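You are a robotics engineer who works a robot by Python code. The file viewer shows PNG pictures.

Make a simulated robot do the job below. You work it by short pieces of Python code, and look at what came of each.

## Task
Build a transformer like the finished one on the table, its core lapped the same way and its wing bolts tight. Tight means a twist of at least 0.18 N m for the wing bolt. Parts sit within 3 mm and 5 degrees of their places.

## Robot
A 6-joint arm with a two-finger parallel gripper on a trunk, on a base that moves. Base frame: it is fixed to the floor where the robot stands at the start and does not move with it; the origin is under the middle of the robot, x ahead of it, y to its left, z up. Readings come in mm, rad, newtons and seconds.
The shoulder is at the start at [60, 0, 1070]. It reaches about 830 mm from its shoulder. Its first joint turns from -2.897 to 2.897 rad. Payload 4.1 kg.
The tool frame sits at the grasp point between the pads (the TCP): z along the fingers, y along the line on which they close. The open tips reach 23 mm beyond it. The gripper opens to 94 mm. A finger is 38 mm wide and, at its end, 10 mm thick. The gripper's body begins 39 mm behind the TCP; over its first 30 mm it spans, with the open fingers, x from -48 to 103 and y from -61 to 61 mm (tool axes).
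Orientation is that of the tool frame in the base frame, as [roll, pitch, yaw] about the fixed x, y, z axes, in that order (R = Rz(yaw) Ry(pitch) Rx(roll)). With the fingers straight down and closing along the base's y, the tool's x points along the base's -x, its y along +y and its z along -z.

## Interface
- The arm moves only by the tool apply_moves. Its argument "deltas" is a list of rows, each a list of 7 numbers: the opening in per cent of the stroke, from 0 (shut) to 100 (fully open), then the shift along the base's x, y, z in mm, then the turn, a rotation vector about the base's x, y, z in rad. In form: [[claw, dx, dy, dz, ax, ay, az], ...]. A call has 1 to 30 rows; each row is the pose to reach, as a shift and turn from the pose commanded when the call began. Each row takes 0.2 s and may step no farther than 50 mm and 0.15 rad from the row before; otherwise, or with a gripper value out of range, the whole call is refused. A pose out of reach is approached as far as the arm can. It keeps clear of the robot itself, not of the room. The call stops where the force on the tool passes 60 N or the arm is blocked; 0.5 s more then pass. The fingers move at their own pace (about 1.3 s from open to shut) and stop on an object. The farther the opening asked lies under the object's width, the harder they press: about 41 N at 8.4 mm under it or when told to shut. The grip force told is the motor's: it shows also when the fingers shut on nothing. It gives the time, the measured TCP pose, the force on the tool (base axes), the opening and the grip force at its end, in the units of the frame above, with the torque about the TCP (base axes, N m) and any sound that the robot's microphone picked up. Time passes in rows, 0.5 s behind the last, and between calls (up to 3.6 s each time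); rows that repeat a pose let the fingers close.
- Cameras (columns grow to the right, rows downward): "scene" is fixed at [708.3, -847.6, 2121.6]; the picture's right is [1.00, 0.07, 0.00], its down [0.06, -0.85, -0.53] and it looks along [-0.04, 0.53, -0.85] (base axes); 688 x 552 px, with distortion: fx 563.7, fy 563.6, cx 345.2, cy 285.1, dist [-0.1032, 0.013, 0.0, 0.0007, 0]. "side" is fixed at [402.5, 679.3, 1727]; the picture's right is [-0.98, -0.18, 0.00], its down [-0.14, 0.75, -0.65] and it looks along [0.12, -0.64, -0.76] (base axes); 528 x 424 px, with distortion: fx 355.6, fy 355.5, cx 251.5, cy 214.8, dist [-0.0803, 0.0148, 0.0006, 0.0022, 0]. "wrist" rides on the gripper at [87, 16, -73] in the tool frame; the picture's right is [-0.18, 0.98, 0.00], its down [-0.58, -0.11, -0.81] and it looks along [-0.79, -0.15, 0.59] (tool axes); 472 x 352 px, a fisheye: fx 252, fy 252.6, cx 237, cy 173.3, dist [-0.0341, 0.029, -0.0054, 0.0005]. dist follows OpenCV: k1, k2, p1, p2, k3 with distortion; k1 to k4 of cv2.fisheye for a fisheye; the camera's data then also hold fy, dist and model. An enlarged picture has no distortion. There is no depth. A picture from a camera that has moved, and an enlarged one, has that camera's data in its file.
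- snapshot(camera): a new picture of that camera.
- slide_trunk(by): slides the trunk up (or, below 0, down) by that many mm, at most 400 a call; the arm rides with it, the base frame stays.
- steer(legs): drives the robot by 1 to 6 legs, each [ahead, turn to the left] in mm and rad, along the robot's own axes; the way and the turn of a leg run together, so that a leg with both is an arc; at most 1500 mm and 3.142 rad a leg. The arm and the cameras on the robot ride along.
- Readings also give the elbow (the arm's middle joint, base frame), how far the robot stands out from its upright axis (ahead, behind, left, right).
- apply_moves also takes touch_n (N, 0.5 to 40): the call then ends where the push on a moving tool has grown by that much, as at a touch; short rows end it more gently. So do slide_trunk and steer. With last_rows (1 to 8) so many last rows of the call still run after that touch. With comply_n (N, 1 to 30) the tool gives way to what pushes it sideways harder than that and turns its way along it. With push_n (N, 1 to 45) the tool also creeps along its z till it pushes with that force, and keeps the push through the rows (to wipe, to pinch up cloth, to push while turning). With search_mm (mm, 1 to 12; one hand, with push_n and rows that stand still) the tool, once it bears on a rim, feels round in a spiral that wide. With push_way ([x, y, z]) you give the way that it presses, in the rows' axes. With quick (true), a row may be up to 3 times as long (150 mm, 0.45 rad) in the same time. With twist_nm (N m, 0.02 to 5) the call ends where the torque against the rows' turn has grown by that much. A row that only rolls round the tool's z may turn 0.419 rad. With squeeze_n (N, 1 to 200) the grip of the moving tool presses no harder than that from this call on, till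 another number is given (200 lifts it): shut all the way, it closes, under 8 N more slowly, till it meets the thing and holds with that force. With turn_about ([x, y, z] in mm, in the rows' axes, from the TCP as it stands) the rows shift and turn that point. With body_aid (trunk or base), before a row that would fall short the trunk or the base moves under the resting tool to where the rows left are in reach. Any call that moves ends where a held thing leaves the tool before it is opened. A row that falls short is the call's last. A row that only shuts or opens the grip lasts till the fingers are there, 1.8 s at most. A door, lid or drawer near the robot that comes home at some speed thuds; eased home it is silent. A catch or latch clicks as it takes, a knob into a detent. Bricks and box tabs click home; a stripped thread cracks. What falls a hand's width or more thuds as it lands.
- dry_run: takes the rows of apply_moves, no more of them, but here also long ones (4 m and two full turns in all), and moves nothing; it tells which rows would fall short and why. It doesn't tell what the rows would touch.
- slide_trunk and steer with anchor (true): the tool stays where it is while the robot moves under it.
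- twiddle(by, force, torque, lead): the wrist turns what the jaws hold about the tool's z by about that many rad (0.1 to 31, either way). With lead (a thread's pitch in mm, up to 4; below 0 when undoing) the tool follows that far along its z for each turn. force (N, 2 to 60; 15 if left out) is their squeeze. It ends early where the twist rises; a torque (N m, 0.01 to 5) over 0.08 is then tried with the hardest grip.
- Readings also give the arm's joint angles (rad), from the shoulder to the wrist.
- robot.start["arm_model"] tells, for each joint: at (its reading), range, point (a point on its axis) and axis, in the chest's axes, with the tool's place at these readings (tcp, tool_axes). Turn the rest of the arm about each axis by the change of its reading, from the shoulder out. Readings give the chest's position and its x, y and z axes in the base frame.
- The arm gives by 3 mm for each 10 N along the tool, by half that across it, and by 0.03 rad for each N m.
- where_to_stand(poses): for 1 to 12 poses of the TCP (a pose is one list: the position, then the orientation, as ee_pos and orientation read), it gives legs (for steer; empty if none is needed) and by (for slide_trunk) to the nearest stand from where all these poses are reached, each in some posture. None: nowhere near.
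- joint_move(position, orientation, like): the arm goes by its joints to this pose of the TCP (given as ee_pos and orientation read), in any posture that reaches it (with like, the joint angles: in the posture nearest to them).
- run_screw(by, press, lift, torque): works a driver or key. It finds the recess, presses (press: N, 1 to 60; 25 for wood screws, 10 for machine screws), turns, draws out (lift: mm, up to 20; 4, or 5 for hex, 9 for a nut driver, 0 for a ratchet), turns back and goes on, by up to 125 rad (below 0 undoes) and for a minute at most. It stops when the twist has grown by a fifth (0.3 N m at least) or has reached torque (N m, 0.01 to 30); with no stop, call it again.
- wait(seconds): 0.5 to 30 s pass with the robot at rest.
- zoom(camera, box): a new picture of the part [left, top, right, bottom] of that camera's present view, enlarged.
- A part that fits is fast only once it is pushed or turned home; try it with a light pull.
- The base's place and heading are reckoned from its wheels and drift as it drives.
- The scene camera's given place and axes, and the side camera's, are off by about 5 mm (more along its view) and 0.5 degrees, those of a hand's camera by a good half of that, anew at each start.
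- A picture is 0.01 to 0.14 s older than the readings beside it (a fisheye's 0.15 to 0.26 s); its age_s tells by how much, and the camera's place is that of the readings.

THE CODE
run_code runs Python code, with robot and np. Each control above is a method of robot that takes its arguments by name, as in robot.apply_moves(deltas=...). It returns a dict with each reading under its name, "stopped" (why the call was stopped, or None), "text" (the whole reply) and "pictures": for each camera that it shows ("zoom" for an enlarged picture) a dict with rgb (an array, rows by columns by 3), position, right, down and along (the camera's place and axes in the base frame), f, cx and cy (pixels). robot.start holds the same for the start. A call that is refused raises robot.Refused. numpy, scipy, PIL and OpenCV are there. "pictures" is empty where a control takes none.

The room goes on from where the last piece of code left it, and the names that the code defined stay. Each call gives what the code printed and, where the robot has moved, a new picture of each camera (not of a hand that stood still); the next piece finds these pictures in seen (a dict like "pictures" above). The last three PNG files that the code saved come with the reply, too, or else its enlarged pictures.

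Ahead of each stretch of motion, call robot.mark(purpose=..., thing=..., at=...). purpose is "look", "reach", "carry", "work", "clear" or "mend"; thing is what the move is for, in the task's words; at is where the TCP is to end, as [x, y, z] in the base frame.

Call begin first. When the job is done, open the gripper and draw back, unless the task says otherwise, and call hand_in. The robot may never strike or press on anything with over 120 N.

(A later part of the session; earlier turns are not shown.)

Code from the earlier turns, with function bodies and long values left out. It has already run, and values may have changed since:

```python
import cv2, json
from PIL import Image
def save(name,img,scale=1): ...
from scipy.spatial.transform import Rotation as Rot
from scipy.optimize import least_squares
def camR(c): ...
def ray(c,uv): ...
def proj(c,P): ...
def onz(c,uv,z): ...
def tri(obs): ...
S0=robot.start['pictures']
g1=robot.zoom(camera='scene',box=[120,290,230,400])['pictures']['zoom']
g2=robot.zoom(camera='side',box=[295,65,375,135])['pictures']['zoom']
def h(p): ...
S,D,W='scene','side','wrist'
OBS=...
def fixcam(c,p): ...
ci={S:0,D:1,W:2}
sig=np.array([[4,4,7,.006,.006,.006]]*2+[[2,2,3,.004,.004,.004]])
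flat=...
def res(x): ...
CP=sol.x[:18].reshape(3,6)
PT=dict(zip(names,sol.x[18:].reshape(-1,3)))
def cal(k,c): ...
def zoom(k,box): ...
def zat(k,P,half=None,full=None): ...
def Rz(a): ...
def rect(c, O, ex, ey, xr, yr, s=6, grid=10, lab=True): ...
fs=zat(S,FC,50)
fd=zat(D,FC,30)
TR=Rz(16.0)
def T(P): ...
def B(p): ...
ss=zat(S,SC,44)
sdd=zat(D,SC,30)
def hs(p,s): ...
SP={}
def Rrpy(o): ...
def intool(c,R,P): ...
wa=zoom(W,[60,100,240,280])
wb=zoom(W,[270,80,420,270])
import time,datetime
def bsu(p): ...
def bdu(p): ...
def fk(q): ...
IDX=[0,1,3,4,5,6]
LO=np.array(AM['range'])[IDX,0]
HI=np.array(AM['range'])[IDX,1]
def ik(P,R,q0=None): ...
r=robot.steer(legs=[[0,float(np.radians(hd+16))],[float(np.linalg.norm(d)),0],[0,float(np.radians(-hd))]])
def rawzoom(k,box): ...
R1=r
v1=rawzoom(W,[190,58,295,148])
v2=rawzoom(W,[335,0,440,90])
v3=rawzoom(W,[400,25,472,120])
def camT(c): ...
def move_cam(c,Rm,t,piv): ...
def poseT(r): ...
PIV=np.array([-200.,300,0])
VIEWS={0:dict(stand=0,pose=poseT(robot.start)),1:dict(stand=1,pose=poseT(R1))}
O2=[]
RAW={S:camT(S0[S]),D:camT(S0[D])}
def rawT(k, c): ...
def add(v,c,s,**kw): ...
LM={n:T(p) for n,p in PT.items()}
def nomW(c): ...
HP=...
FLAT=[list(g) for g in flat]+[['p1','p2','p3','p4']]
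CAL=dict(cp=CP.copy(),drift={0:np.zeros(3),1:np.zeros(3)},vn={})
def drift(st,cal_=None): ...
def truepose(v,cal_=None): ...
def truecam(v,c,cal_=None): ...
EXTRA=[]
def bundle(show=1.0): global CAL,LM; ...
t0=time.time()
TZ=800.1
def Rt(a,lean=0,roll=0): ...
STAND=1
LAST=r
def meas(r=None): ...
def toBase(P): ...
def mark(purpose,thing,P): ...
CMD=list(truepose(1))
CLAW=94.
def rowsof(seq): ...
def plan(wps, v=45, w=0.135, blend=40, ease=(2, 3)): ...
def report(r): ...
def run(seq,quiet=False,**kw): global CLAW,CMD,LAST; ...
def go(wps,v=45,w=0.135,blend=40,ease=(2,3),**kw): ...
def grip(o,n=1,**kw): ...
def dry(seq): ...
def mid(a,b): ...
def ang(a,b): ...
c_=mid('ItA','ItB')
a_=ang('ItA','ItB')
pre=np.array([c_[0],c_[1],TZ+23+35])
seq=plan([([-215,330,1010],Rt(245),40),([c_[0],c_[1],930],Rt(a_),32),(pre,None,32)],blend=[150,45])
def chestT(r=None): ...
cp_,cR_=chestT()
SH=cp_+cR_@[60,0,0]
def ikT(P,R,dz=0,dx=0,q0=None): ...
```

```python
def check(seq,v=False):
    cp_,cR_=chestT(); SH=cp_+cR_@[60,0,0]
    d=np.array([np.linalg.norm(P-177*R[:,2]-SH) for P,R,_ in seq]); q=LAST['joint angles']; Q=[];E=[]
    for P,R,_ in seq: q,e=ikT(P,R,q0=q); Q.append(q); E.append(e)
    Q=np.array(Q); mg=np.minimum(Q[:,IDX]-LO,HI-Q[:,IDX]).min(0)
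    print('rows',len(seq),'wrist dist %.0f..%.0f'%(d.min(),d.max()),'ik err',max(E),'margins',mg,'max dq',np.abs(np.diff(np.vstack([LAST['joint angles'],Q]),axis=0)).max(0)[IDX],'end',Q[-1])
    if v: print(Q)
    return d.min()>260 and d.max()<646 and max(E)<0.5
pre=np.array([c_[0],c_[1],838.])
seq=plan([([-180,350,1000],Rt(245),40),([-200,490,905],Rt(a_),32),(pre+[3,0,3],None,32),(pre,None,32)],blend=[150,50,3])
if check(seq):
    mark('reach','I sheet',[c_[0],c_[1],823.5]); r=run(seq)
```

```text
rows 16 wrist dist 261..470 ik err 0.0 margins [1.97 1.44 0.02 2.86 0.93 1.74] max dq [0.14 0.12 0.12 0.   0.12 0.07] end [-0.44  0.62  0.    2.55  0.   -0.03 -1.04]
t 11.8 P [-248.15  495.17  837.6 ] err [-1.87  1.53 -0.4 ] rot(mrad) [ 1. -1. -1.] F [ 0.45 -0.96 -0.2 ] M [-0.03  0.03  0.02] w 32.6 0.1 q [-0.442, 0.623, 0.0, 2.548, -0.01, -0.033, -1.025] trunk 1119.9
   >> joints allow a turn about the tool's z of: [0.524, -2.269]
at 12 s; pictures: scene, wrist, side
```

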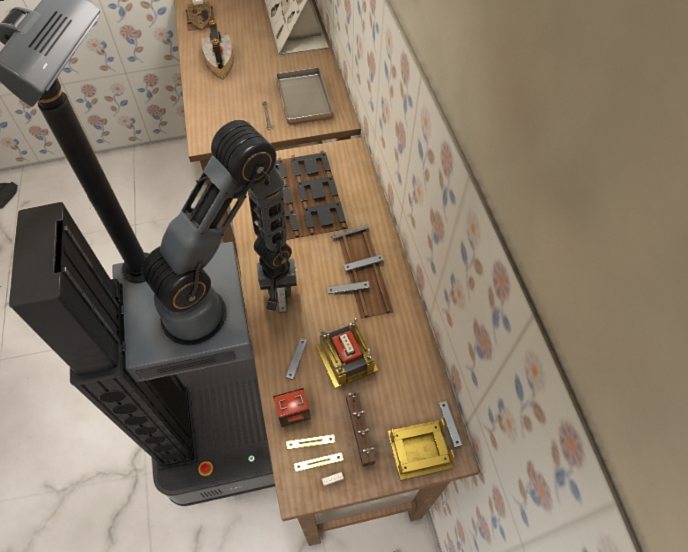

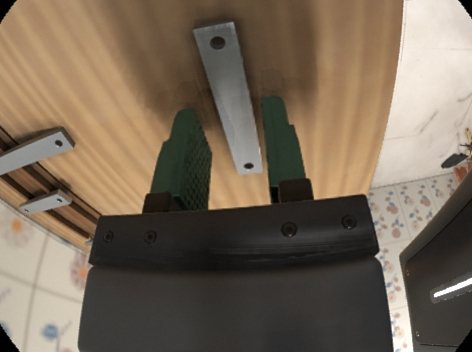

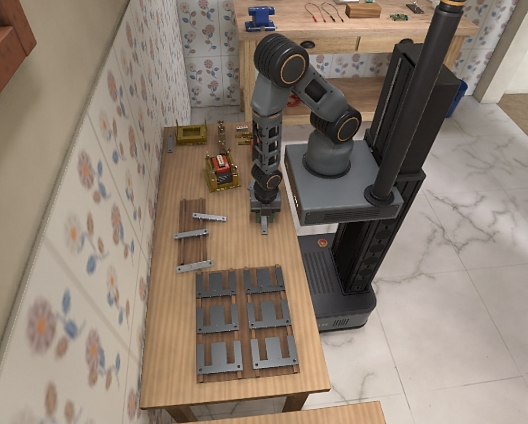

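```python
from scipy.ndimage import map_coordinates, gaussian_filter, gaussian_filter1d
def box(x0,x1,y0,y1,z0,z1): return np.array([[x0,y0,z0],[x1,y1,z1]],float)
def segpts(a,b,step=1.5,trim=1.0):
    a,b=np.array(a,float),np.array(b,float); L=np.linalg.norm(b-a); t=(b-a)/L
    s=np.linspace(trim,L-trim,max(2,int((L-2*trim)/step)+1)); return np.c_[a+s[:,None]*t,np.tile(t,(len(s),1))]
def poly(pts,z,closed=True,**k): return np.vstack([segpts([*pts[i],z],[*pts[(i+1)%len(pts)],z],**k) for i in range(len(pts) if closed else len(pts)-1)])
def circ(x,y,z,r,n=28):
    a=np.arange(n)*2*np.pi/n; return np.c_[x+r*np.cos(a),y+r*np.sin(a),np.full(n,z),-np.sin(a),np.cos(a),np.zeros(n)]
def rectp(x0,x1,y0,y1): return [(x0,y0),(x1,y0),(x1,y1),(x0,y1)]
HL,HW,HX,HR,TH=56.7,9.35,47.4,3.6,6.0
def MI(): return dict(e=np.vstack([poly(rectp(-HL,HL,-HW,HW),0),circ(-HX,0,0,HR),circ(HX,0,0,HR)]),b=[box(-HL,HL,-HW,HW,-TH,0)])
Eo=[(-HL,HW),(HL,HW),(HL,-66.6),(38,-66.6),(38,-HW),(18.8,-HW),(18.8,-66.6),(-18.8,-66.6),(-18.8,-HW),(-38,-HW),(-38,-66.6),(-HL,-66.6)]
def ME(): return dict(e=np.vstack([poly(Eo,0),circ(-HX,0,0,HR),circ(HX,0,0,HR)]),b=[box(-HL,HL,-HW,HW,-TH,0),box(-HL,-38,-66.6,0,-TH,0),box(38,HL,-66.6,0,-TH,0),box(-18.8,18.8,-66.6,0,-TH,0)])
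def handboxes(P,R,w,wrist=False):
    b=[box(-20,20,w/2-.7,w/2+11,-23,23.5),box(-20,20,-w/2-11,-w/2+.7,-23,23.5),box(-21.5,21.5,w/2-1,w/2+15,-39,6),box(-21.5,21.5,-w/2-15,-w/2+1,-39,6),box(-28,28,-49,49,-100,-38),box(-50,-26,-18,18,-95,-56),box(-42,42,-42,42,-225,-100)]
    if not wrist: b+=[box(80,118,-2,36,-105,-60),box(30,95,-2,30,-112,-82)]
    out=[(P,R,b)]
    if not wrist:
        Rm,t=drift(STAND); el=Rm@(T(LAST['elbow'])-PIV)+PIV+t; wc=P-177*R[:,2]; d=wc-el; L=np.linalg.norm(d); d/=L
        y=np.cross([0,0,1.],d); y/=np.linalg.norm(y); out.append((el,np.c_[d,y,np.cross(d,y)],[box(-60,L+40,-48,48,-50,65)]))
    return out
def hidden(X,C,occ):
    hid=np.zeros(len(X),bool)
    for P,R,bs in occ:
        x=(X-P)@R; d=(C-P)@R-x; d/=np.linalg.norm(d,axis=1)[:,None]; d[np.abs(d)<1e-9]=1e-9
        for b in bs:
            t0=(b[0]+.12-x)/d; t1=(b[1]-.12-x)/d
            tn=np.minimum(t0,t1).max(1); tf=np.maximum(t0,t1).min(1); hid|=(tn<tf)&(tf>0)
    return hid
def edges(c,X,Tn,rng):
    if '_f' not in c: c['_f']=gaussian_filter(np.sqrt(c['rgb'].astype(np.float32)/255),(0.6,0.6,0))
    u=proj(c,X); t=proj(c,X+0.2*Tn)-u; t/=np.linalg.norm(t,axis=1)[:,None]; n=np.c_[-t[:,1],t[:,0]]
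    sc=c['f']/np.maximum(np.abs((X-c['position'])@c['along']),30) if c.get('model')!='fisheye' else c['f']/np.linalg.norm(X-c['position'],axis=1)
    rp=np.maximum(rng*sc,1.6); m=int(np.ceil(rp.max()))+3; s=np.arange(-m,m+.01,.5); Hh,Ww=c['rgb'].shape[:2]
    pr=0
    for k in (-1.2,0,1.2):
        q=u[:,None]+s[None,:,None]*n[:,None]+k*t[:,None]
        pr=pr+np.stack([map_coordinates(c['_f'][...,ch],[q[...,1],q[...,0]],order=1,mode='nearest') for ch in range(3)],-1)/3
    g=np.linalg.norm(gaussian_filter1d(pr,1.5,axis=1,order=1),axis=2)*2
    pk=np.zeros_like(g,bool); pk[:,1:-1]=(g[:,1:-1]>=g[:,:-2])&(g[:,1:-1]>g[:,2:])
    w=g*pk*np.exp(-.5*(s[None]/(0.7*rp[:,None]))**2)*(np.abs(s)[None]<=rp[:,None]); j=np.clip(w.argmax(1),1,len(s)-2); i=np.arange(len(X))
    a,b,cc=g[i,j-1],g[i,j],g[i,j+1]; off=s[j]+.25*(a-cc)/np.minimum(a-2*b+cc,-1e-9)
    ok=(w[i,j]>0)&(b>0.008)&(u[:,0]>4)&(u[:,0]<Ww-5)&(u[:,1]>4)&(u[:,1]<Hh-5)&((X-c['position'])@c['along']>0)
    return u+off[:,None]*n,n,sc,ok,b
def fit(M,P,R,cams,occ=(),free='xya',rngs=(2,1.2,.7,.5),prior=None,name='',hand=None):
    P=np.array(P,float); R=R.copy(); ix=['xyzrpa'.index(k) for k in free]; P0_,R0_=P.copy(),R.copy()
    def ap(x,P,R):
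        v=np.zeros(6); v[ix]=x; return P+v[:3],Rot.from_rotvec(v[3:]/50).as_matrix()@R
    for rng in rngs:
        dat=[]
        for c in cams:
            X=M['e'][:,:3]@R.T+P; Tn=M['e'][:,3:]@R.T
            oc=list(occ)+[(P,R,M['b'])]+(handboxes(*hand,wrist=c['k']==W) if hand else [])
            vis=np.where(~hidden(X,c['position'],oc))[0]
            if len(vis)<3: continue
            q,n,sc,ok,b=edges(c,X[vis],Tn[vis],rng); dat.append((c,vis[ok],q[ok],n[ok],sc[ok],b[ok]))
        def f(x):
            P2,R2=ap(x,P,R); r=[((proj(c,M['e'][i,:3]@R2.T+P2)-q)*n).sum(1)/np.maximum(sc*0.15,0.5) for c,i,q,n,sc,b in dat]
            if prior is not None: r.append((np.r_[P2-P0_,Rot.from_matrix(R2@R0_.T).as_rotvec()*50]/prior)[ix])
            return np.concatenate(r)
        s=least_squares(f,np.zeros(len(ix)),loss='cauchy',f_scale=max(1,rng*1.5)); P,R=ap(s.x,P,R)
    e=Rot.from_matrix(R).as_euler('xyz',degrees=True)
    print(name,'P',P,'rpy',e,'n',[len(d[1]) for d in dat],'med',np.round(np.median(np.abs(s.fun)),2))
    global DAT; DAT=dat
    return P,R
def overlay(c,items,occ=(),hand=None,s=2,crop=None):
    im=np.array(Image.fromarray(c['rgb']).resize((int(c['rgb'].shape[1]*s),int(c['rgb'].shape[0]*s)),Image.LANCZOS))
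    oc=list(occ)+[(P,R,M['b']) for M,P,R in items]+(handboxes(*hand,wrist=c['k']==W) if hand else []); allu=[]
    for (M,P,R),col in zip(items,[(255,0,255),(0,255,0),(0,200,255),(255,255,255)]*3):
        X=M['e'][:,:3]@R.T+P; X=X[~hidden(X,c['position'],oc)]
        if len(X)==0: continue
        for u in (proj(c,X)+.5)*s-.5:
            if np.abs(u).max()<5000: cv2.circle(im,(int(u[0]*16),int(u[1]*16)),14,col,-1,cv2.LINE_AA,4); allu.append(u)
    if crop and allu:
        a=np.clip(np.min(allu,0)-crop,0,None).astype(int); b=(np.max(allu,0)+crop).astype(int); im=im[a[1]:b[1],a[0]:b[0]]
    return im
def tile(ims,name='a.png',Hh=None):
    Hh=Hh or max(i.shape[0] for i in ims); out=[]
    for i in ims:
        if i.shape[0]>Hh: i=cv2.resize(i,(int(i.shape[1]*Hh/i.shape[0]),Hh),interpolation=cv2.INTER_AREA)
        out.append(np.pad(i,((0,Hh-i.shape[0]),(0,4),(0,0))))
    Image.fromarray(np.hstack(out)).save(name)
VIEWS[2]=dict(stand=1,pose=poseT(LAST)); VIEW=2
def newview():
    global VIEW
    VIEW=max(VIEWS)+1; VIEWS[VIEW]=dict(stand=STAND,pose=poseT(LAST)); return VIEW
def tc(k,c):
    d=truecam(VIEW if k==W else k,camT(c)); d['k']=k; d['raw']=c; d['view']=VIEW if k==W else k; return d
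def full(k): return tc(k,robot.snapshot(camera=k)['pictures'][k])
def look(k,X,pad=6,minhalf=None):
    # enlarged picture that holds the points X
    c=tc(k,robot.snapshot(camera=k)['pictures'][k]) if k==W else tc(k,S0[k])
    u=proj(c,X); Hh,Ww=c['rgb'].shape[:2]; a=u.min(0)-pad; b=u.max(0)+pad; m=(a+b)/2
    hf=np.maximum((b-a)/2,minhalf or {S:40,D:30,W:36}[k]); a=np.clip(m-hf,0,[Ww-20,Hh-20]); b=np.clip(m+hf,20,[Ww,Hh])
    return tc(k,rawzoom(k,[*a,*b]))
def corners(M,P,R): return M['e'][::5,:3]@R.T+P
def hand(): return (*meas(),LAST['width'])
Pi,Ri=mid('ItA','ItB'),Rz(ang('ItA','ItB'))
cw=look(W,corners(MI(),Pi,Ri)); print(cw['f'])
P1,R1_=fit(MI(),Pi,Ri,[cw],free='xyza',rngs=(4,3,2,1,.6,.4),hand=hand(),name='It'); print(Pi,ang('ItA','ItB'))
P2,R2_=fit(MI(),P1,R1_,[cw],free='xyzrpa',rngs=(.6,.4),hand=hand(),name='It')
tile([overlay(cw,[(MI(),P1,R1_)],hand=hand())])
```

```text
592.3
It P [-248.68  497.46  802.17] rpy [  0.     0.   -94.45] n [202] med 0.29
[-246.29  493.64  806.2 ] -94.6253786282996
It P [-249.34  496.21  804.43] rpy [  0.23  -1.43 -94.85] n [228] med 0.25
at 12 s; pictures: a.png
```

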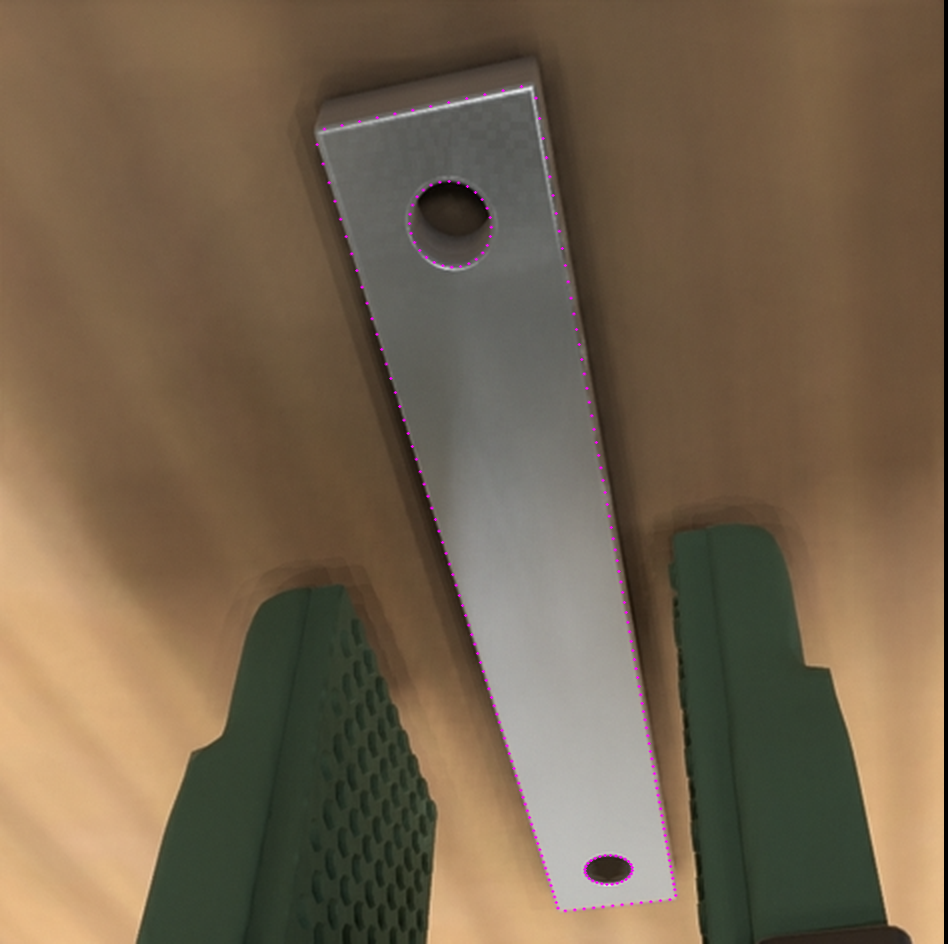

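```python
LOG=[dict(r=R1,cmd=truepose(1)),dict(r=LAST,cmd=[CMD[0].copy(),CMD[1].copy()])]
hd=np.radians(0.6); cR=Rz(0.6)
for L in LOG:
    M,_=fk(L['r']['joint angles']); P,R=meas(L['r'])
    print('cmd',L['cmd'][0],'read-cmd',P-L['cmd'][0],'fk-cmd',cR@M[:3,3]-L['cmd'][0],'chest',chestT(L['r'])[0],L['r']['robot x, y, heading'],np.round(Rot.from_matrix(cR@M[:3,:3]@L['cmd'][1].T).as_rotvec()*1000))
for i in range(2):
    c=robot.snapshot(camera=W)['pictures'][W]; print(c['position'],(c['position']-np.array(LAST['ee_pos']))@Rrpy(LAST['orientation']))
def hole(c,P,r=3.7,R=np.eye(3),rngs=(2.5,1.5,.8,.5),show=True):
    P=np.array(P,float); n=40
    for rng in rngs:
        e=circ(0,0,0,r,n); q,nn,sc,ok,b=edges(c,e[:,:3]@R.T+P,e[:,3:]@R.T,rng)
        f=lambda x:((proj(c,(circ(x[0],x[1],0,x[2],n)[:,:3])@R.T+P)-q)*nn).sum(1)[ok]/sc[ok]
        s=least_squares(f,[0,0,r],loss='cauchy',f_scale=rng/5); P=P+R@[s.x[0],s.x[1],0]; r=s.x[2]
    if show: print('hole',P,'r',round(r,2),'res',np.round(np.median(np.abs(s.fun)),3))
    return P
def addP(c,**kw): add(c['view'],c['raw'],1,**{n:proj(c,P)[0] for n,P in kw.items()})
hA=hole(cw,P2+R2_@[-HX,0,0]); hB=hole(cw,P2+R2_@[HX,0,0]); print(proj(cw,[hA,hB])*2+.5)
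addP(cw,ItA=hA,ItB=hB)
cw2=look(W,[LM['IsA'],LM['ImA']],pad=15)
gs=look(S,[CMD[0]+[0,0,30]],minhalf=40); gd=look(D,[CMD[0]+[0,0,20]],minhalf=30)
def MH(w):
    e=[]
    for s in (1,-1):
        e+=[segpts([x,s*w/2,-23],[x,s*w/2,22]) for x in (19,-19)]+[segpts([-19,s*w/2,23],[19,s*w/2,23])]+[segpts([x,s*w/2,23],[x,s*(w/2+10),23]) for x in (19,-19)]+[segpts([x,s*(w/2+10),5],[x,s*(w/2+10),23]) for x in (19,-19)]
    return dict(e=np.vstack(e),b=[])
tile([overlay(cw2,[],s=1.5),overlay(gd,[(MH(32.6),*meas())],s=2)])
```

```text
cmd [-180.5    36.54 1106.87] read-cmd [-0.   -0.   -0.27] fk-cmd [  519.92  -389.71 -1120.13] chest [-521.31  389.49 1119.9 ] [261.2, -245.8, 0.287] [-3. -3. -2.]
cmd [-246.29  493.64  838.  ] read-cmd [-1.87  1.53 -0.4 ] fk-cmd [  520.72  -388.58 -1120.29] chest [-521.2   389.88 1119.9 ] [261.2, -245.8, 0.286] [ 2. -3. -2.]
[ 493.6 -157.5  909.8] [ 87.34  15.66 -72.3 ]
[ 493.6 -157.5  909.8] [ 87.34  15.66 -72.3 ]
hole [-245.25  543.23  803.24] r 3.41 res 0.019
hole [-253.1   448.78  805.61] r 3.42 res 0.031
[[607.81 869.23]
 [450.62 224.84]]
at 12 s; pictures: a.png
```

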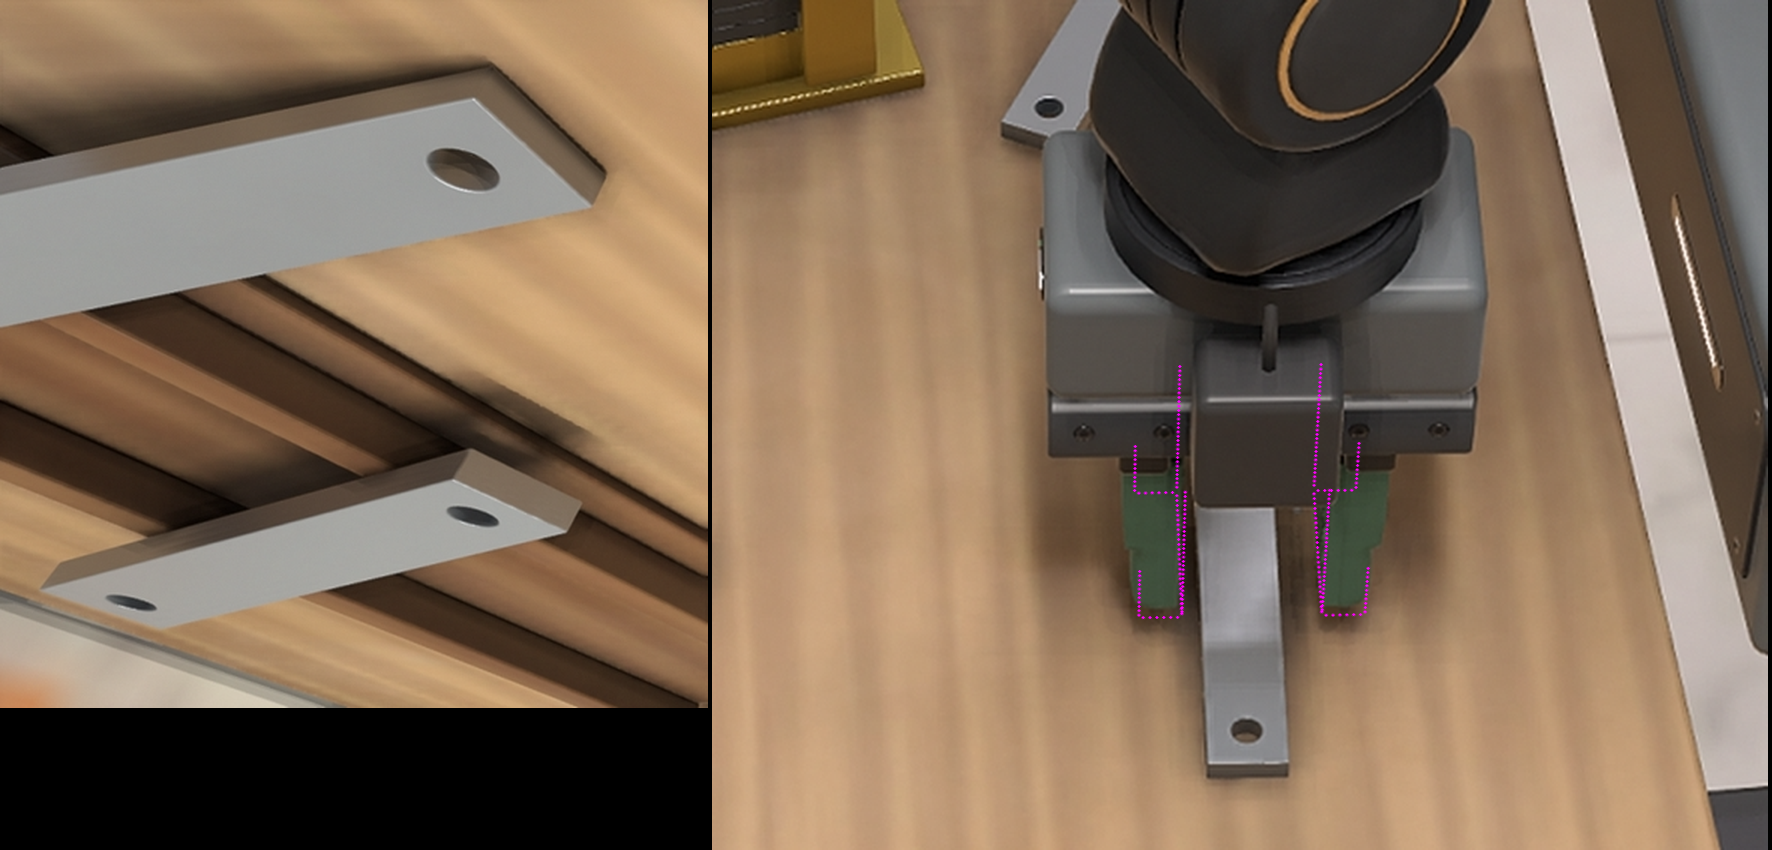

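```python
wcams={0:camT(S0[W]),1:camT(v1),2:camT(cw['raw'])}
rel=[intool(wcams[v],VIEWS[v]['pose'][1],VIEWS[v]['pose'][0]) for v in wcams]
for c in rel: print(c['position'],np.round(camR(c).ravel(),4).tolist())
HEp=np.mean([c['position'] for c in rel],0); HER=Rot.from_matrix([camR(c).T for c in rel]).mean().as_matrix()
def fuse(r,c):
    P,R=poseT(r); c=camT(c); Rc=Rot.from_matrix(camR(c).T).as_matrix()@HER.T
    Rm=Rot.from_matrix([R,Rc]).mean().as_matrix(); return (P+c['position']-Rc@HEp)/2,Rm
for v,r_,c in ((0,robot.start,S0[W]),(1,R1,v1),(2,LAST,cw['raw'])): VIEWS[v]['pose']=fuse(r_,c)
def wristcam(c,P,R,cal_=None):
    d=dict(c); d['position']=P+R@HEp; d['right'],d['down'],d['along']=(R@HER).T
    return fixcam(d,(cal_ or CAL)['cp'][2])
def truecam(v,c,cal_=None):
    cal_=cal_ or CAL
    if v in (S,D): return fixcam(c,cal_['cp'][ci[v]])
    return wristcam(c,*truepose(v,cal_),cal_)
def newview():
    global VIEW
    VIEW=max(VIEWS)+1; VIEWS[VIEW]=dict(stand=STAND,pose=fuse(LAST,robot.snapshot(camera=W)['pictures'][W]),r=LAST,cmd=(CMD[0].copy(),CMD[1].copy())); return VIEW
def hand(): return (*truepose(VIEW),LAST['width'])
add(2,cw2['raw'],1.5,IsA=(463,170),ImA=(472.5,516),ImB=(131,603))
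def gdu(p): return hs((p[0]-712,p[1]),2)
add(D,gd['raw'],1,ItA=gdu((1246,730.5)))
# body's back face: its lower corners and screws are symmetric about the tool's x-z plane
HP+=[(D,rawT(D,gd['raw']),gdu((1261,457.5)),2,(-26,0,-39),.7),(D,rawT(D,gd['raw']),gdu((1252,607)),2,(-18,0,22),1.)]
import inspect
bundle(); 
for v,n in CAL['vn'].items(): print(v,n[:3],n[3:]*1000)
for v,c,uv,pv,pt,sg in HP:
    P,R=truepose(pv); Q=P+R@pt; cc=truecam(v,c); print((proj(cc,Q)[0]-uv)*np.linalg.norm(Q-cc['position'])/cc['f'])
for n in ['F1','F2','F3','F4','ItA','ItB','IbA','E1a','c1']: print(n,LM[n])
print(truepose(2)[0],CMD[0],np.linalg.norm(LM['ItA']-LM['ItB']))
```

```text
[ 86.94  15.48 -73.58] [-0.1837, 0.983, -0.0005, -0.5831, -0.1093, -0.8051, -0.7914, -0.1477, 0.5932]
[ 88.75  17.23 -72.7 ] [-0.1841, 0.9828, 0.0025, -0.5805, -0.1067, -0.8071, -0.7932, -0.1501, 0.5903]
[ 87.34  15.66 -72.3 ] [-0.1838, 0.983, 0.0008, -0.5802, -0.1079, -0.8073, -0.7935, -0.1488, 0.5901]
cost 60.65655146335271
[[ -3.4   -2.1   -8.91   0.06  -0.81  -0.63]
 [  1.71   3.75 -11.31   0.05  -0.09  -0.14]
 [  1.01  -0.09  -7.98   0.14  -0.     0.23]]
{0: (array([0., 0.]), np.float64(0.0)), 1: (array([ 2.82, -0.86]), np.float64(0.05))}
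   side s2A [-0.07 -1.13]
   side s2B [-0.07  1.17]
   side InA [-1.18  0.25]
   1 p2 [-0.58 -0.93]
   scene p1 [-0.5  -1.07]
   scene p2 [-0.   -1.07]
0 [ 0.05 -0.07 -0.72] [0.39 0.09 0.47]
1 [-0.01  0.12 -0.01] [-0.1   0.15  1.34]
2 [ 0.01 -0.12  0.62] [ 0.25 -1.66 -1.41]
[ 1.06 -2.27]
[-0.37 -0.03]
[ 2.72 -0.65]
[ 1.91 -0.33]
[-0.09  0.27]
[-0.42  0.38]
[-2.07 -1.29]
[-2.21 -2.64]
F1 [-44.51  36.94 821.64]
F2 [ 51.17  35.52 821.67]
F3 [-45.48 -40.08 821.66]
F4 [ 50.14 -41.53 821.66]
ItA [-241.23  542.48  804.46]
ItB [-249.06  447.11  804.49]
IbA [ 91.49  89.   804.45]
E1a [-264.33  969.34  816.84]
c1 [-311.28  179.26  869.62]
[-245.3   493.66  838.  ] [-246.29  493.64  838.  ] 95.6990373872285
at 12 s; pictures: none, as the robot has not moved
```

```python
def line(P,n,R=None,o=None,P0=None):
    P0=CMD[0] if P0 is None else np.array(P0,float); P=np.array(P,float); R=CMD[1] if R is None else R
    return [(P0+(P-P0)*(i+1)/n,R,CLAW if o is None else o) for i in range(n)]
p=CMD[0]+[-1,0.8,0]
seq=line([p[0],p[1],826],3)+line([p[0],p[1],818],12,P0=[p[0],p[1],826])
r=run(seq,touch_n=2)
```

```text
t 13.9 P [-245.92  494.52  821.8 ] err [0. 0. 0.] rot(mrad) [0. 0. 0.] F [-0.   -0.73  0.4 ] M [-0.01  0.02  0.01] w 32.6 0.0 q [-0.45, 0.684, 0.0, 2.529, 0.007, -0.073, -1.035] trunk 1119.9
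   >> joints allow a turn about the tool's z of: [0.349, -2.094]
   >> stopped in row 8: the force on the tool changed by as much as was asked; the commanded pose now lies on the row's line, as far along as the tool got
STOPPED stopped in row 8: the force on the tool changed by as much as was asked; the commanded pose now lies on the row's line, as far along as the tool got
at 14 s; pictures: scene, wrist, side
```

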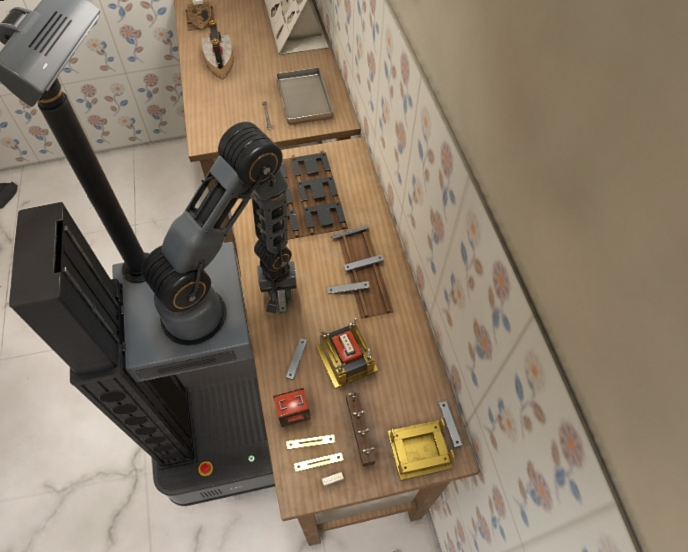

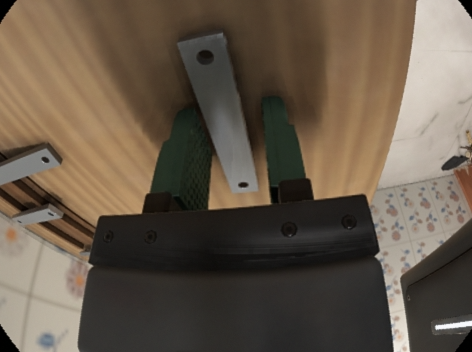

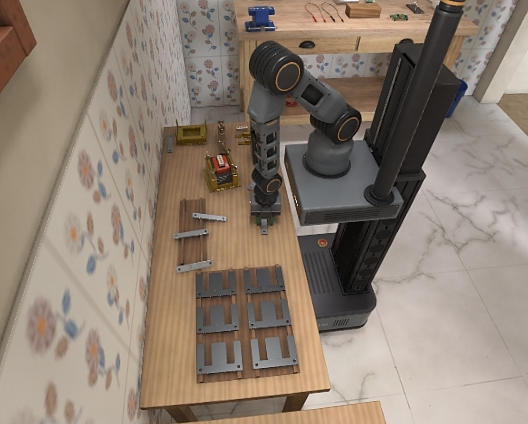

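```python
import re
def run(seq,quiet=False,**kw):
    global CMD,CLAW,LAST
    for i in range(0,len(seq),30):
        s=seq[i:i+30]; r=robot.apply_moves(deltas=rowsof(s),**kw); LAST=r
        if r['stopped']:
            m=re.search(r'row (\d+)',r['stopped']); P,R=meas(r)
            if m and "on the row's line" in r['stopped']:
                j=int(m.group(1))-1; a=CMD[0] if j==0 else s[j-1][0]; b=s[j][0]; d=b-a
                t=np.clip((P-a)@d/max(d@d,1e-9),-1.5,1); CMD=[a+t*d,s[j][1].copy()]; CLAW=s[j][2]
            else: CMD=[P,R]; CLAW=s[-1][2]
            report(r); print('STOPPED, cmd',CMD[0]); return r
        CMD=[s[-1][0].copy(),s[-1][1].copy()]; CLAW=s[-1][2]
    if not quiet: report(r)
    return r
def report(r):
    P,R=meas(r); e=Rot.from_matrix(R@CMD[1].T).as_rotvec()
    print('t',r['time_s'],'P',P,'err',P-CMD[0],'mrad',np.round(e*1000),'F',np.array(r['contact_force'])@TR,'M',np.array(r['torque'])@TR,'w',r['width'],r['grasp_force'],'q',np.array(r['joint angles'])[IDX],'trunk',r['chest position'][2])
    std={'time_s','ee_pos','orientation','contact_force','torque','width','grasp_force','joint angles','elbow','trunk travel left (down, up)','robot x, y, heading','stands out','chest position','chest axes',"joints allow a turn about the tool's z of"}
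    for l in r['text'].split('\n'):
        if l.split(':')[0] not in std: print('   >>',l)
CMD=[np.array([-245.2,493.3,822.4]),Rt(a_)]
newview(); V3=VIEW
cw=look(W,corners(MI(),mid('ItA','ItB'),Ri))
hA=hole(cw,LM['ItA'],r=3.45); hB=hole(cw,LM['ItB'],r=3.45); addP(cw,ItA=hA,ItB=hB)
r=grip(14.5)
newview(); V4=VIEW
cw4=look(W,corners(MI(),mid('ItA','ItB'),Ri))
hA=hole(cw4,LM['ItA']+[-1,0,0],r=3.45,rngs=(3,2.5,1.5,.8,.5)); hB=hole(cw4,LM['ItB']+[-1,0,0],r=3.45,rngs=(3,2.5,1.5,.8,.5))
P,R=truepose(VIEW); print((hA-P)@R,(hB-P)@R)
gd=look(D,[CMD[0]+[0,0,0]],minhalf=30)
tile([overlay(cw4,[]),overlay(gd,[(MH(LAST['width']),P,R)],s=2)[:,250:800]])
```

```text
hole [-238.34  543.88  804.46] r 3.55 res 0.016
hole [-246.34  446.66  804.49] r 3.61 res 0.046
t 14.6 P [-246.08  494.67  821.8 ] err [-0.88  1.37 -0.6 ] mrad [-0. -1. -2.] F [ 0.11  0.38 -0.3 ] M [-0.05 -0.02  0.  ] w 18.4 16.6 q [-0.45  0.68  2.53  0.01 -0.07 -1.03] trunk 1119.9
   >> mean force: [0.23, -0.18, -0.1]
hole [-240.99  544.13  804.46] r 3.48 res 0.019
hole [-249.01  447.2   804.49] r 3.84 res 0.062
[-49.78  -1.63  18.48] [47.48 -1.64 18.4 ]
at 15 s; pictures: scene, wrist, side, a.png
```

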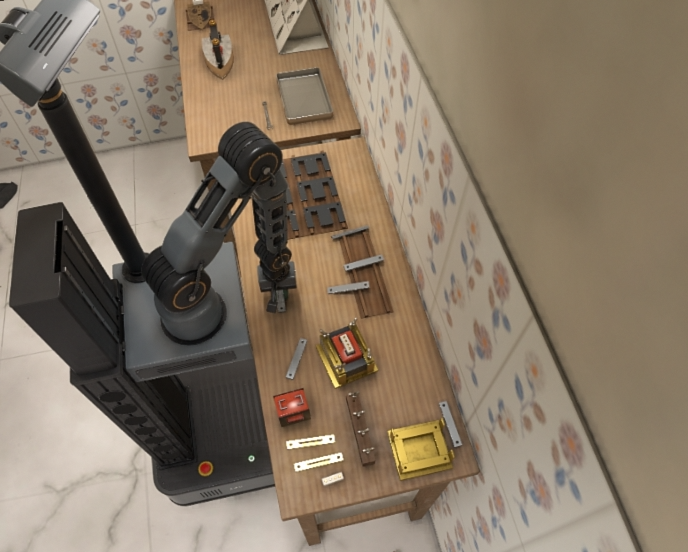

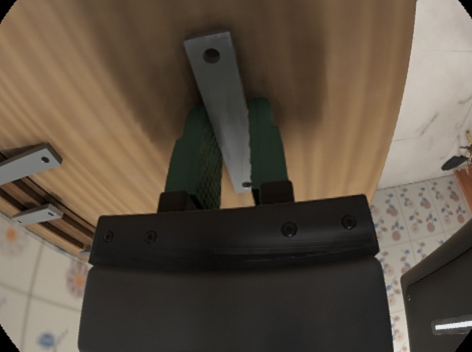

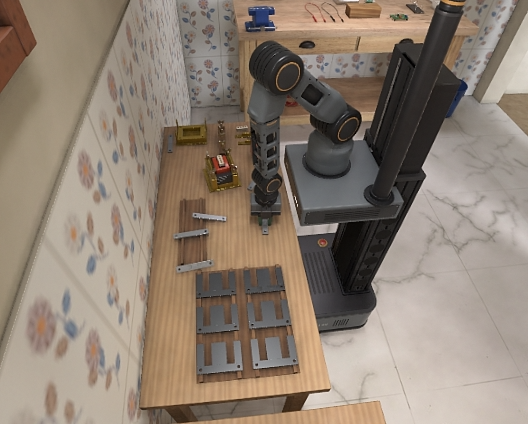

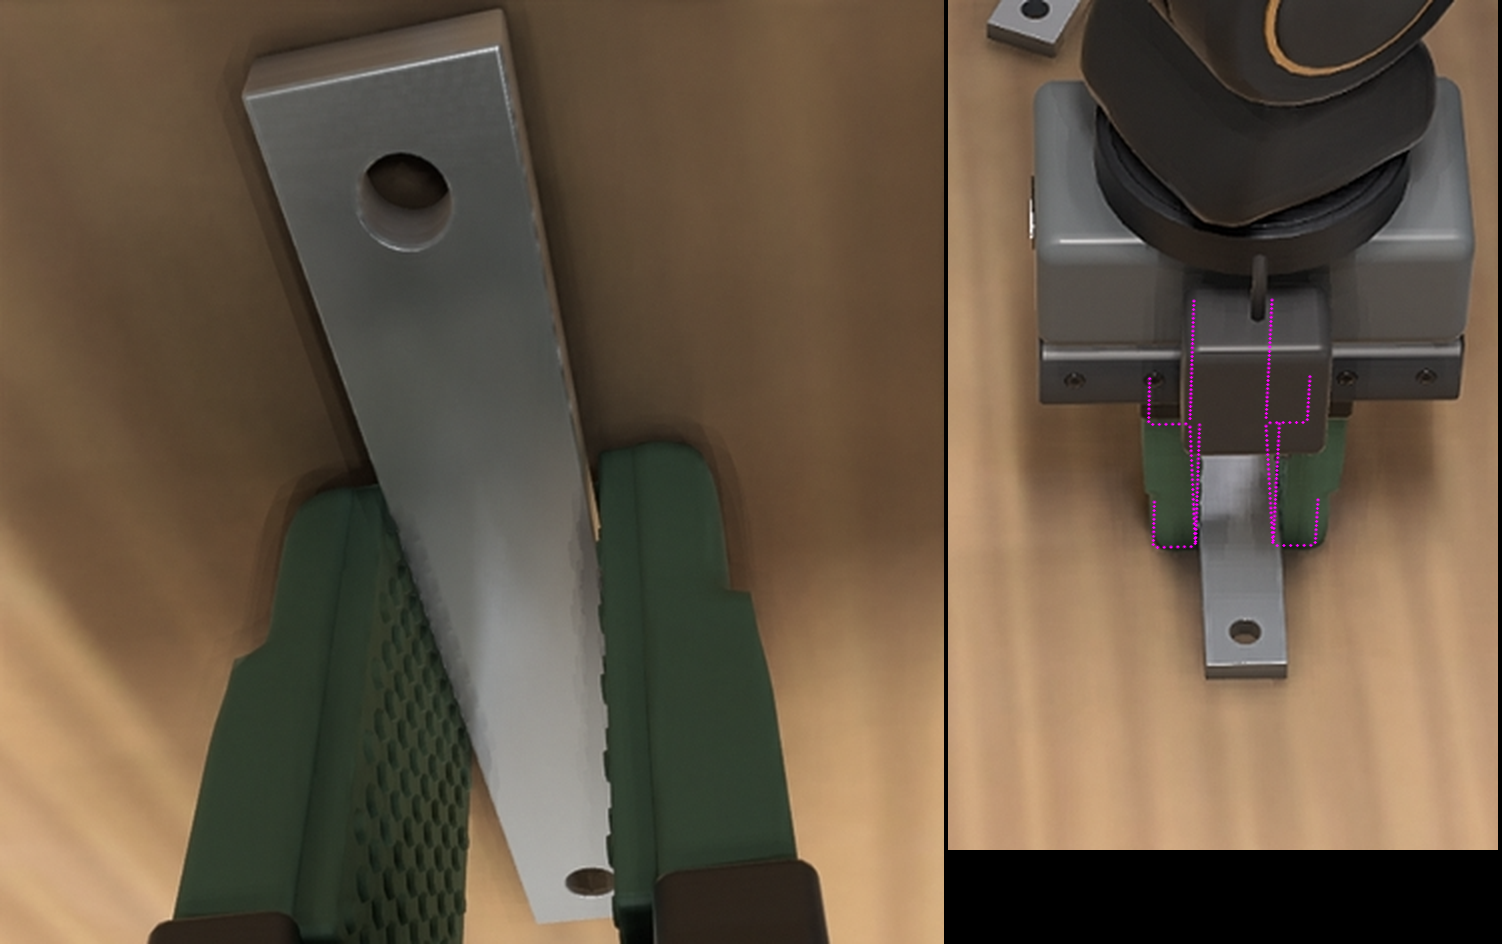

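```python
addP(cw4,ItA4=hA,ItB4=hB); LM['ItA4']=hA.copy(); LM['ItB4']=hB.copy()
add(D,gd['raw'],1,ItA4=hs((1244.5-948+250,631.5),2))
VIEWS[V4]['pose']=VIEWS[V3]['pose']
def e_hold(L,C):
    P,R=truepose(V4,C); a=(L['ItA4']-P)@R; b=(L['ItB4']-P)@R
    return np.r_[a[1]/.1,b[1]/.1,(a[2]-17)/.25,(b[2]-17)/.25,(L['ItA4'][2]-L['ItA'][2])/.05,(L['ItB4'][2]-L['ItB'][2])/.05,(C['vn'][V3]-C['vn'][V4])/[.1,.1,.1,.0005,.0005,.0005]]
PAIRS=[('ItA','ItB'),('ItA4','ItB4'),('ImA','ImB'),('IsA','IsB'),('IbA','IbB'),('F1','F2'),('F3','F4'),('s1A','s1B'),('s2A','s2B')]+[(f'E{i}a',f'E{i}b') for i in range(1,7)]
def e_len(L,C):
    d=np.array([np.linalg.norm(L[a]-L[b]) for a,b in PAIRS]); return np.r_[(d-d.mean())/.12,(d.mean()-95)/.3]
EXTRA[:]=[e_hold,e_len]
HP[2:6]=[(v,c,uv,pv,(pt[0],np.sign(pt[1])*48.0,23),.7) for v,c,uv,pv,pt,sg in HP[2:6]]
sig[2]=[3,3,4.5,.005,.005,.005]; sig[:2]=[5,5,8,.008,.008,.008]
def status():
    for v,n in CAL['vn'].items(): print(v,n[:3],n[3:]*1000)
    print('cam in tool',wristcam({},np.zeros(3),np.eye(3))['position'],'len',np.mean([np.linalg.norm(LM[a]-LM[b]) for a,b in PAIRS]))
    for n in ['F1','F2','F3','F4','ItA','IbA','E1a','c1']: print(n,LM[n],end='; ')
bundle(1.2); status(); print()
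for v,c,uv,pv,pt,sg in HP:
    P,R=truepose(pv); Q=P+R@pt; cc=truecam(v,c); print((proj(cc,Q)[0]-uv)*np.linalg.norm(Q-cc['position'])/cc['f'],end='')
P,R=truepose(V4); print('\n',P,(LM['ItA4']-P)@R,(LM['ItB4']-P)@R)
```

```text
cost 64.24841474152626
[[-5.57 -2.24 -2.68  0.06 -0.85 -0.68]
 [ 1.7   2.64 -6.15  0.05 -0.12 -0.19]
 [ 2.33 -0.41 -7.47  0.14  0.05  0.2 ]]
{0: (array([0., 0.]), np.float64(0.0)), 1: (array([ 1.45, -0.22]), np.float64(0.06))}
0 [ 0.04 -0.05 -0.48] [ 0.38 -0.1   0.39]
1 [-0.    0.17  0.03] [0.04 0.09 1.3 ]
2 [ 2.01 -1.1   2.02] [ 0.22 -1.71 -1.57]
3 [-0.27  0.16 -0.1 ] [-0.19  0.06  0.01]
4 [-0.28  0.15 -0.09] [-0.16  0.06  0.03]
cam in tool [ 93.41  19.57 -76.94] len 95.17397765787628
F1 [-46.56  38.75 822.94]; F2 [ 48.61  37.23 822.98]; F3 [-47.63 -37.9  822.96]; F4 [ 47.52 -39.44 822.97]; ItA [-241.83  541.95  805.89]; IbA [ 88.81  90.37 805.84]; E1a [-264.37  966.71  818.17]; c1 [-311.86  180.66  870.64]; 
[ 0.78 -0.84][-0.25 -0.57][ 0.66 -0.31][0.06 0.06][-0.66  0.3 ][-0.94  0.55][-3.2  -1.39][-3.36 -2.56]
 [-248.27  495.3   822.83] [-47.13  -0.02  16.97] [48.03 -0.02 16.95]
at 15 s; pictures: none, as the robot has not moved
```

```python
def hold(seq,n=2): return seq+[seq[-1]]*n
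CMD[0]=truepose(V4)[0]*[1,1,0]+[0,0,822.5]
FP=np.mean([LM['F%d'%i] for i in (1,2,3,4)],0); FY=(ang('F1','F2')+ang('F3','F4'))/2; print(FP,FY)
def F(x,y,z=0): return FP+Rz(FY)@np.array([x,y,z],float)
tg=F(0.4,38.2,33+8+23)
seq=hold(plan([(CMD[0]+[2,0,14],None,None),([-185,475,945],Rt(255),None),([-70,240,985],Rt(215),None),(tg+[0,10,50],Rt(180+FY),None),(tg,None,None)],blend=[7,60,100,30]))
if check(seq):
    mark('carry','I sheet',F(0,38.2,23)); r=run(seq); newview()
    Ph,Rh=truepose(VIEW); cw=look(W,[Ph+Rh@[70,0,17],Ph+Rh@[-65,0,30],Ph+Rh@[60,-30,40],Ph+Rh@[60,25,30]]); cs=look(S,[F(-70,-60),F(70,60,40),F(70,-60),F(-70,60,40)]); cd=look(D,[F(-70,-60),F(70,60,60),F(70,-60),F(-70,60,60)])
    tile([overlay(cw,[])],'a.png'); tile([overlay(cs,[],s=1.4),overlay(cd,[],s=1.8)],'b.png')
```

```text
[  0.49  -0.34 822.96] -0.9189506579255501
rows 19 wrist dist 262..583 ik err 0.0 margins [2.2  0.99 0.02 2.86 1.05 1.95] max dq [0.13 0.14 0.19 0.01 0.17 0.09] end [ 0.66  1.07  0.    1.16  0.    0.92 -0.64]
t 18.5 P [  2.14  35.96 886.8 ] err [ 0.64 -1.89 -0.16] mrad [-3.  1.  5.] F [ 0.48 -0.14 -0.5 ] M [0.01 0.01 0.01] w 18.4 20.1 q [ 0.66  1.07  1.15 -0.    0.92 -0.64] trunk 1119.9
   >> mean force: [0.07, 0.06, -1.16]
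at 19 s; pictures: scene, wrist, side, a.png, b.png
```

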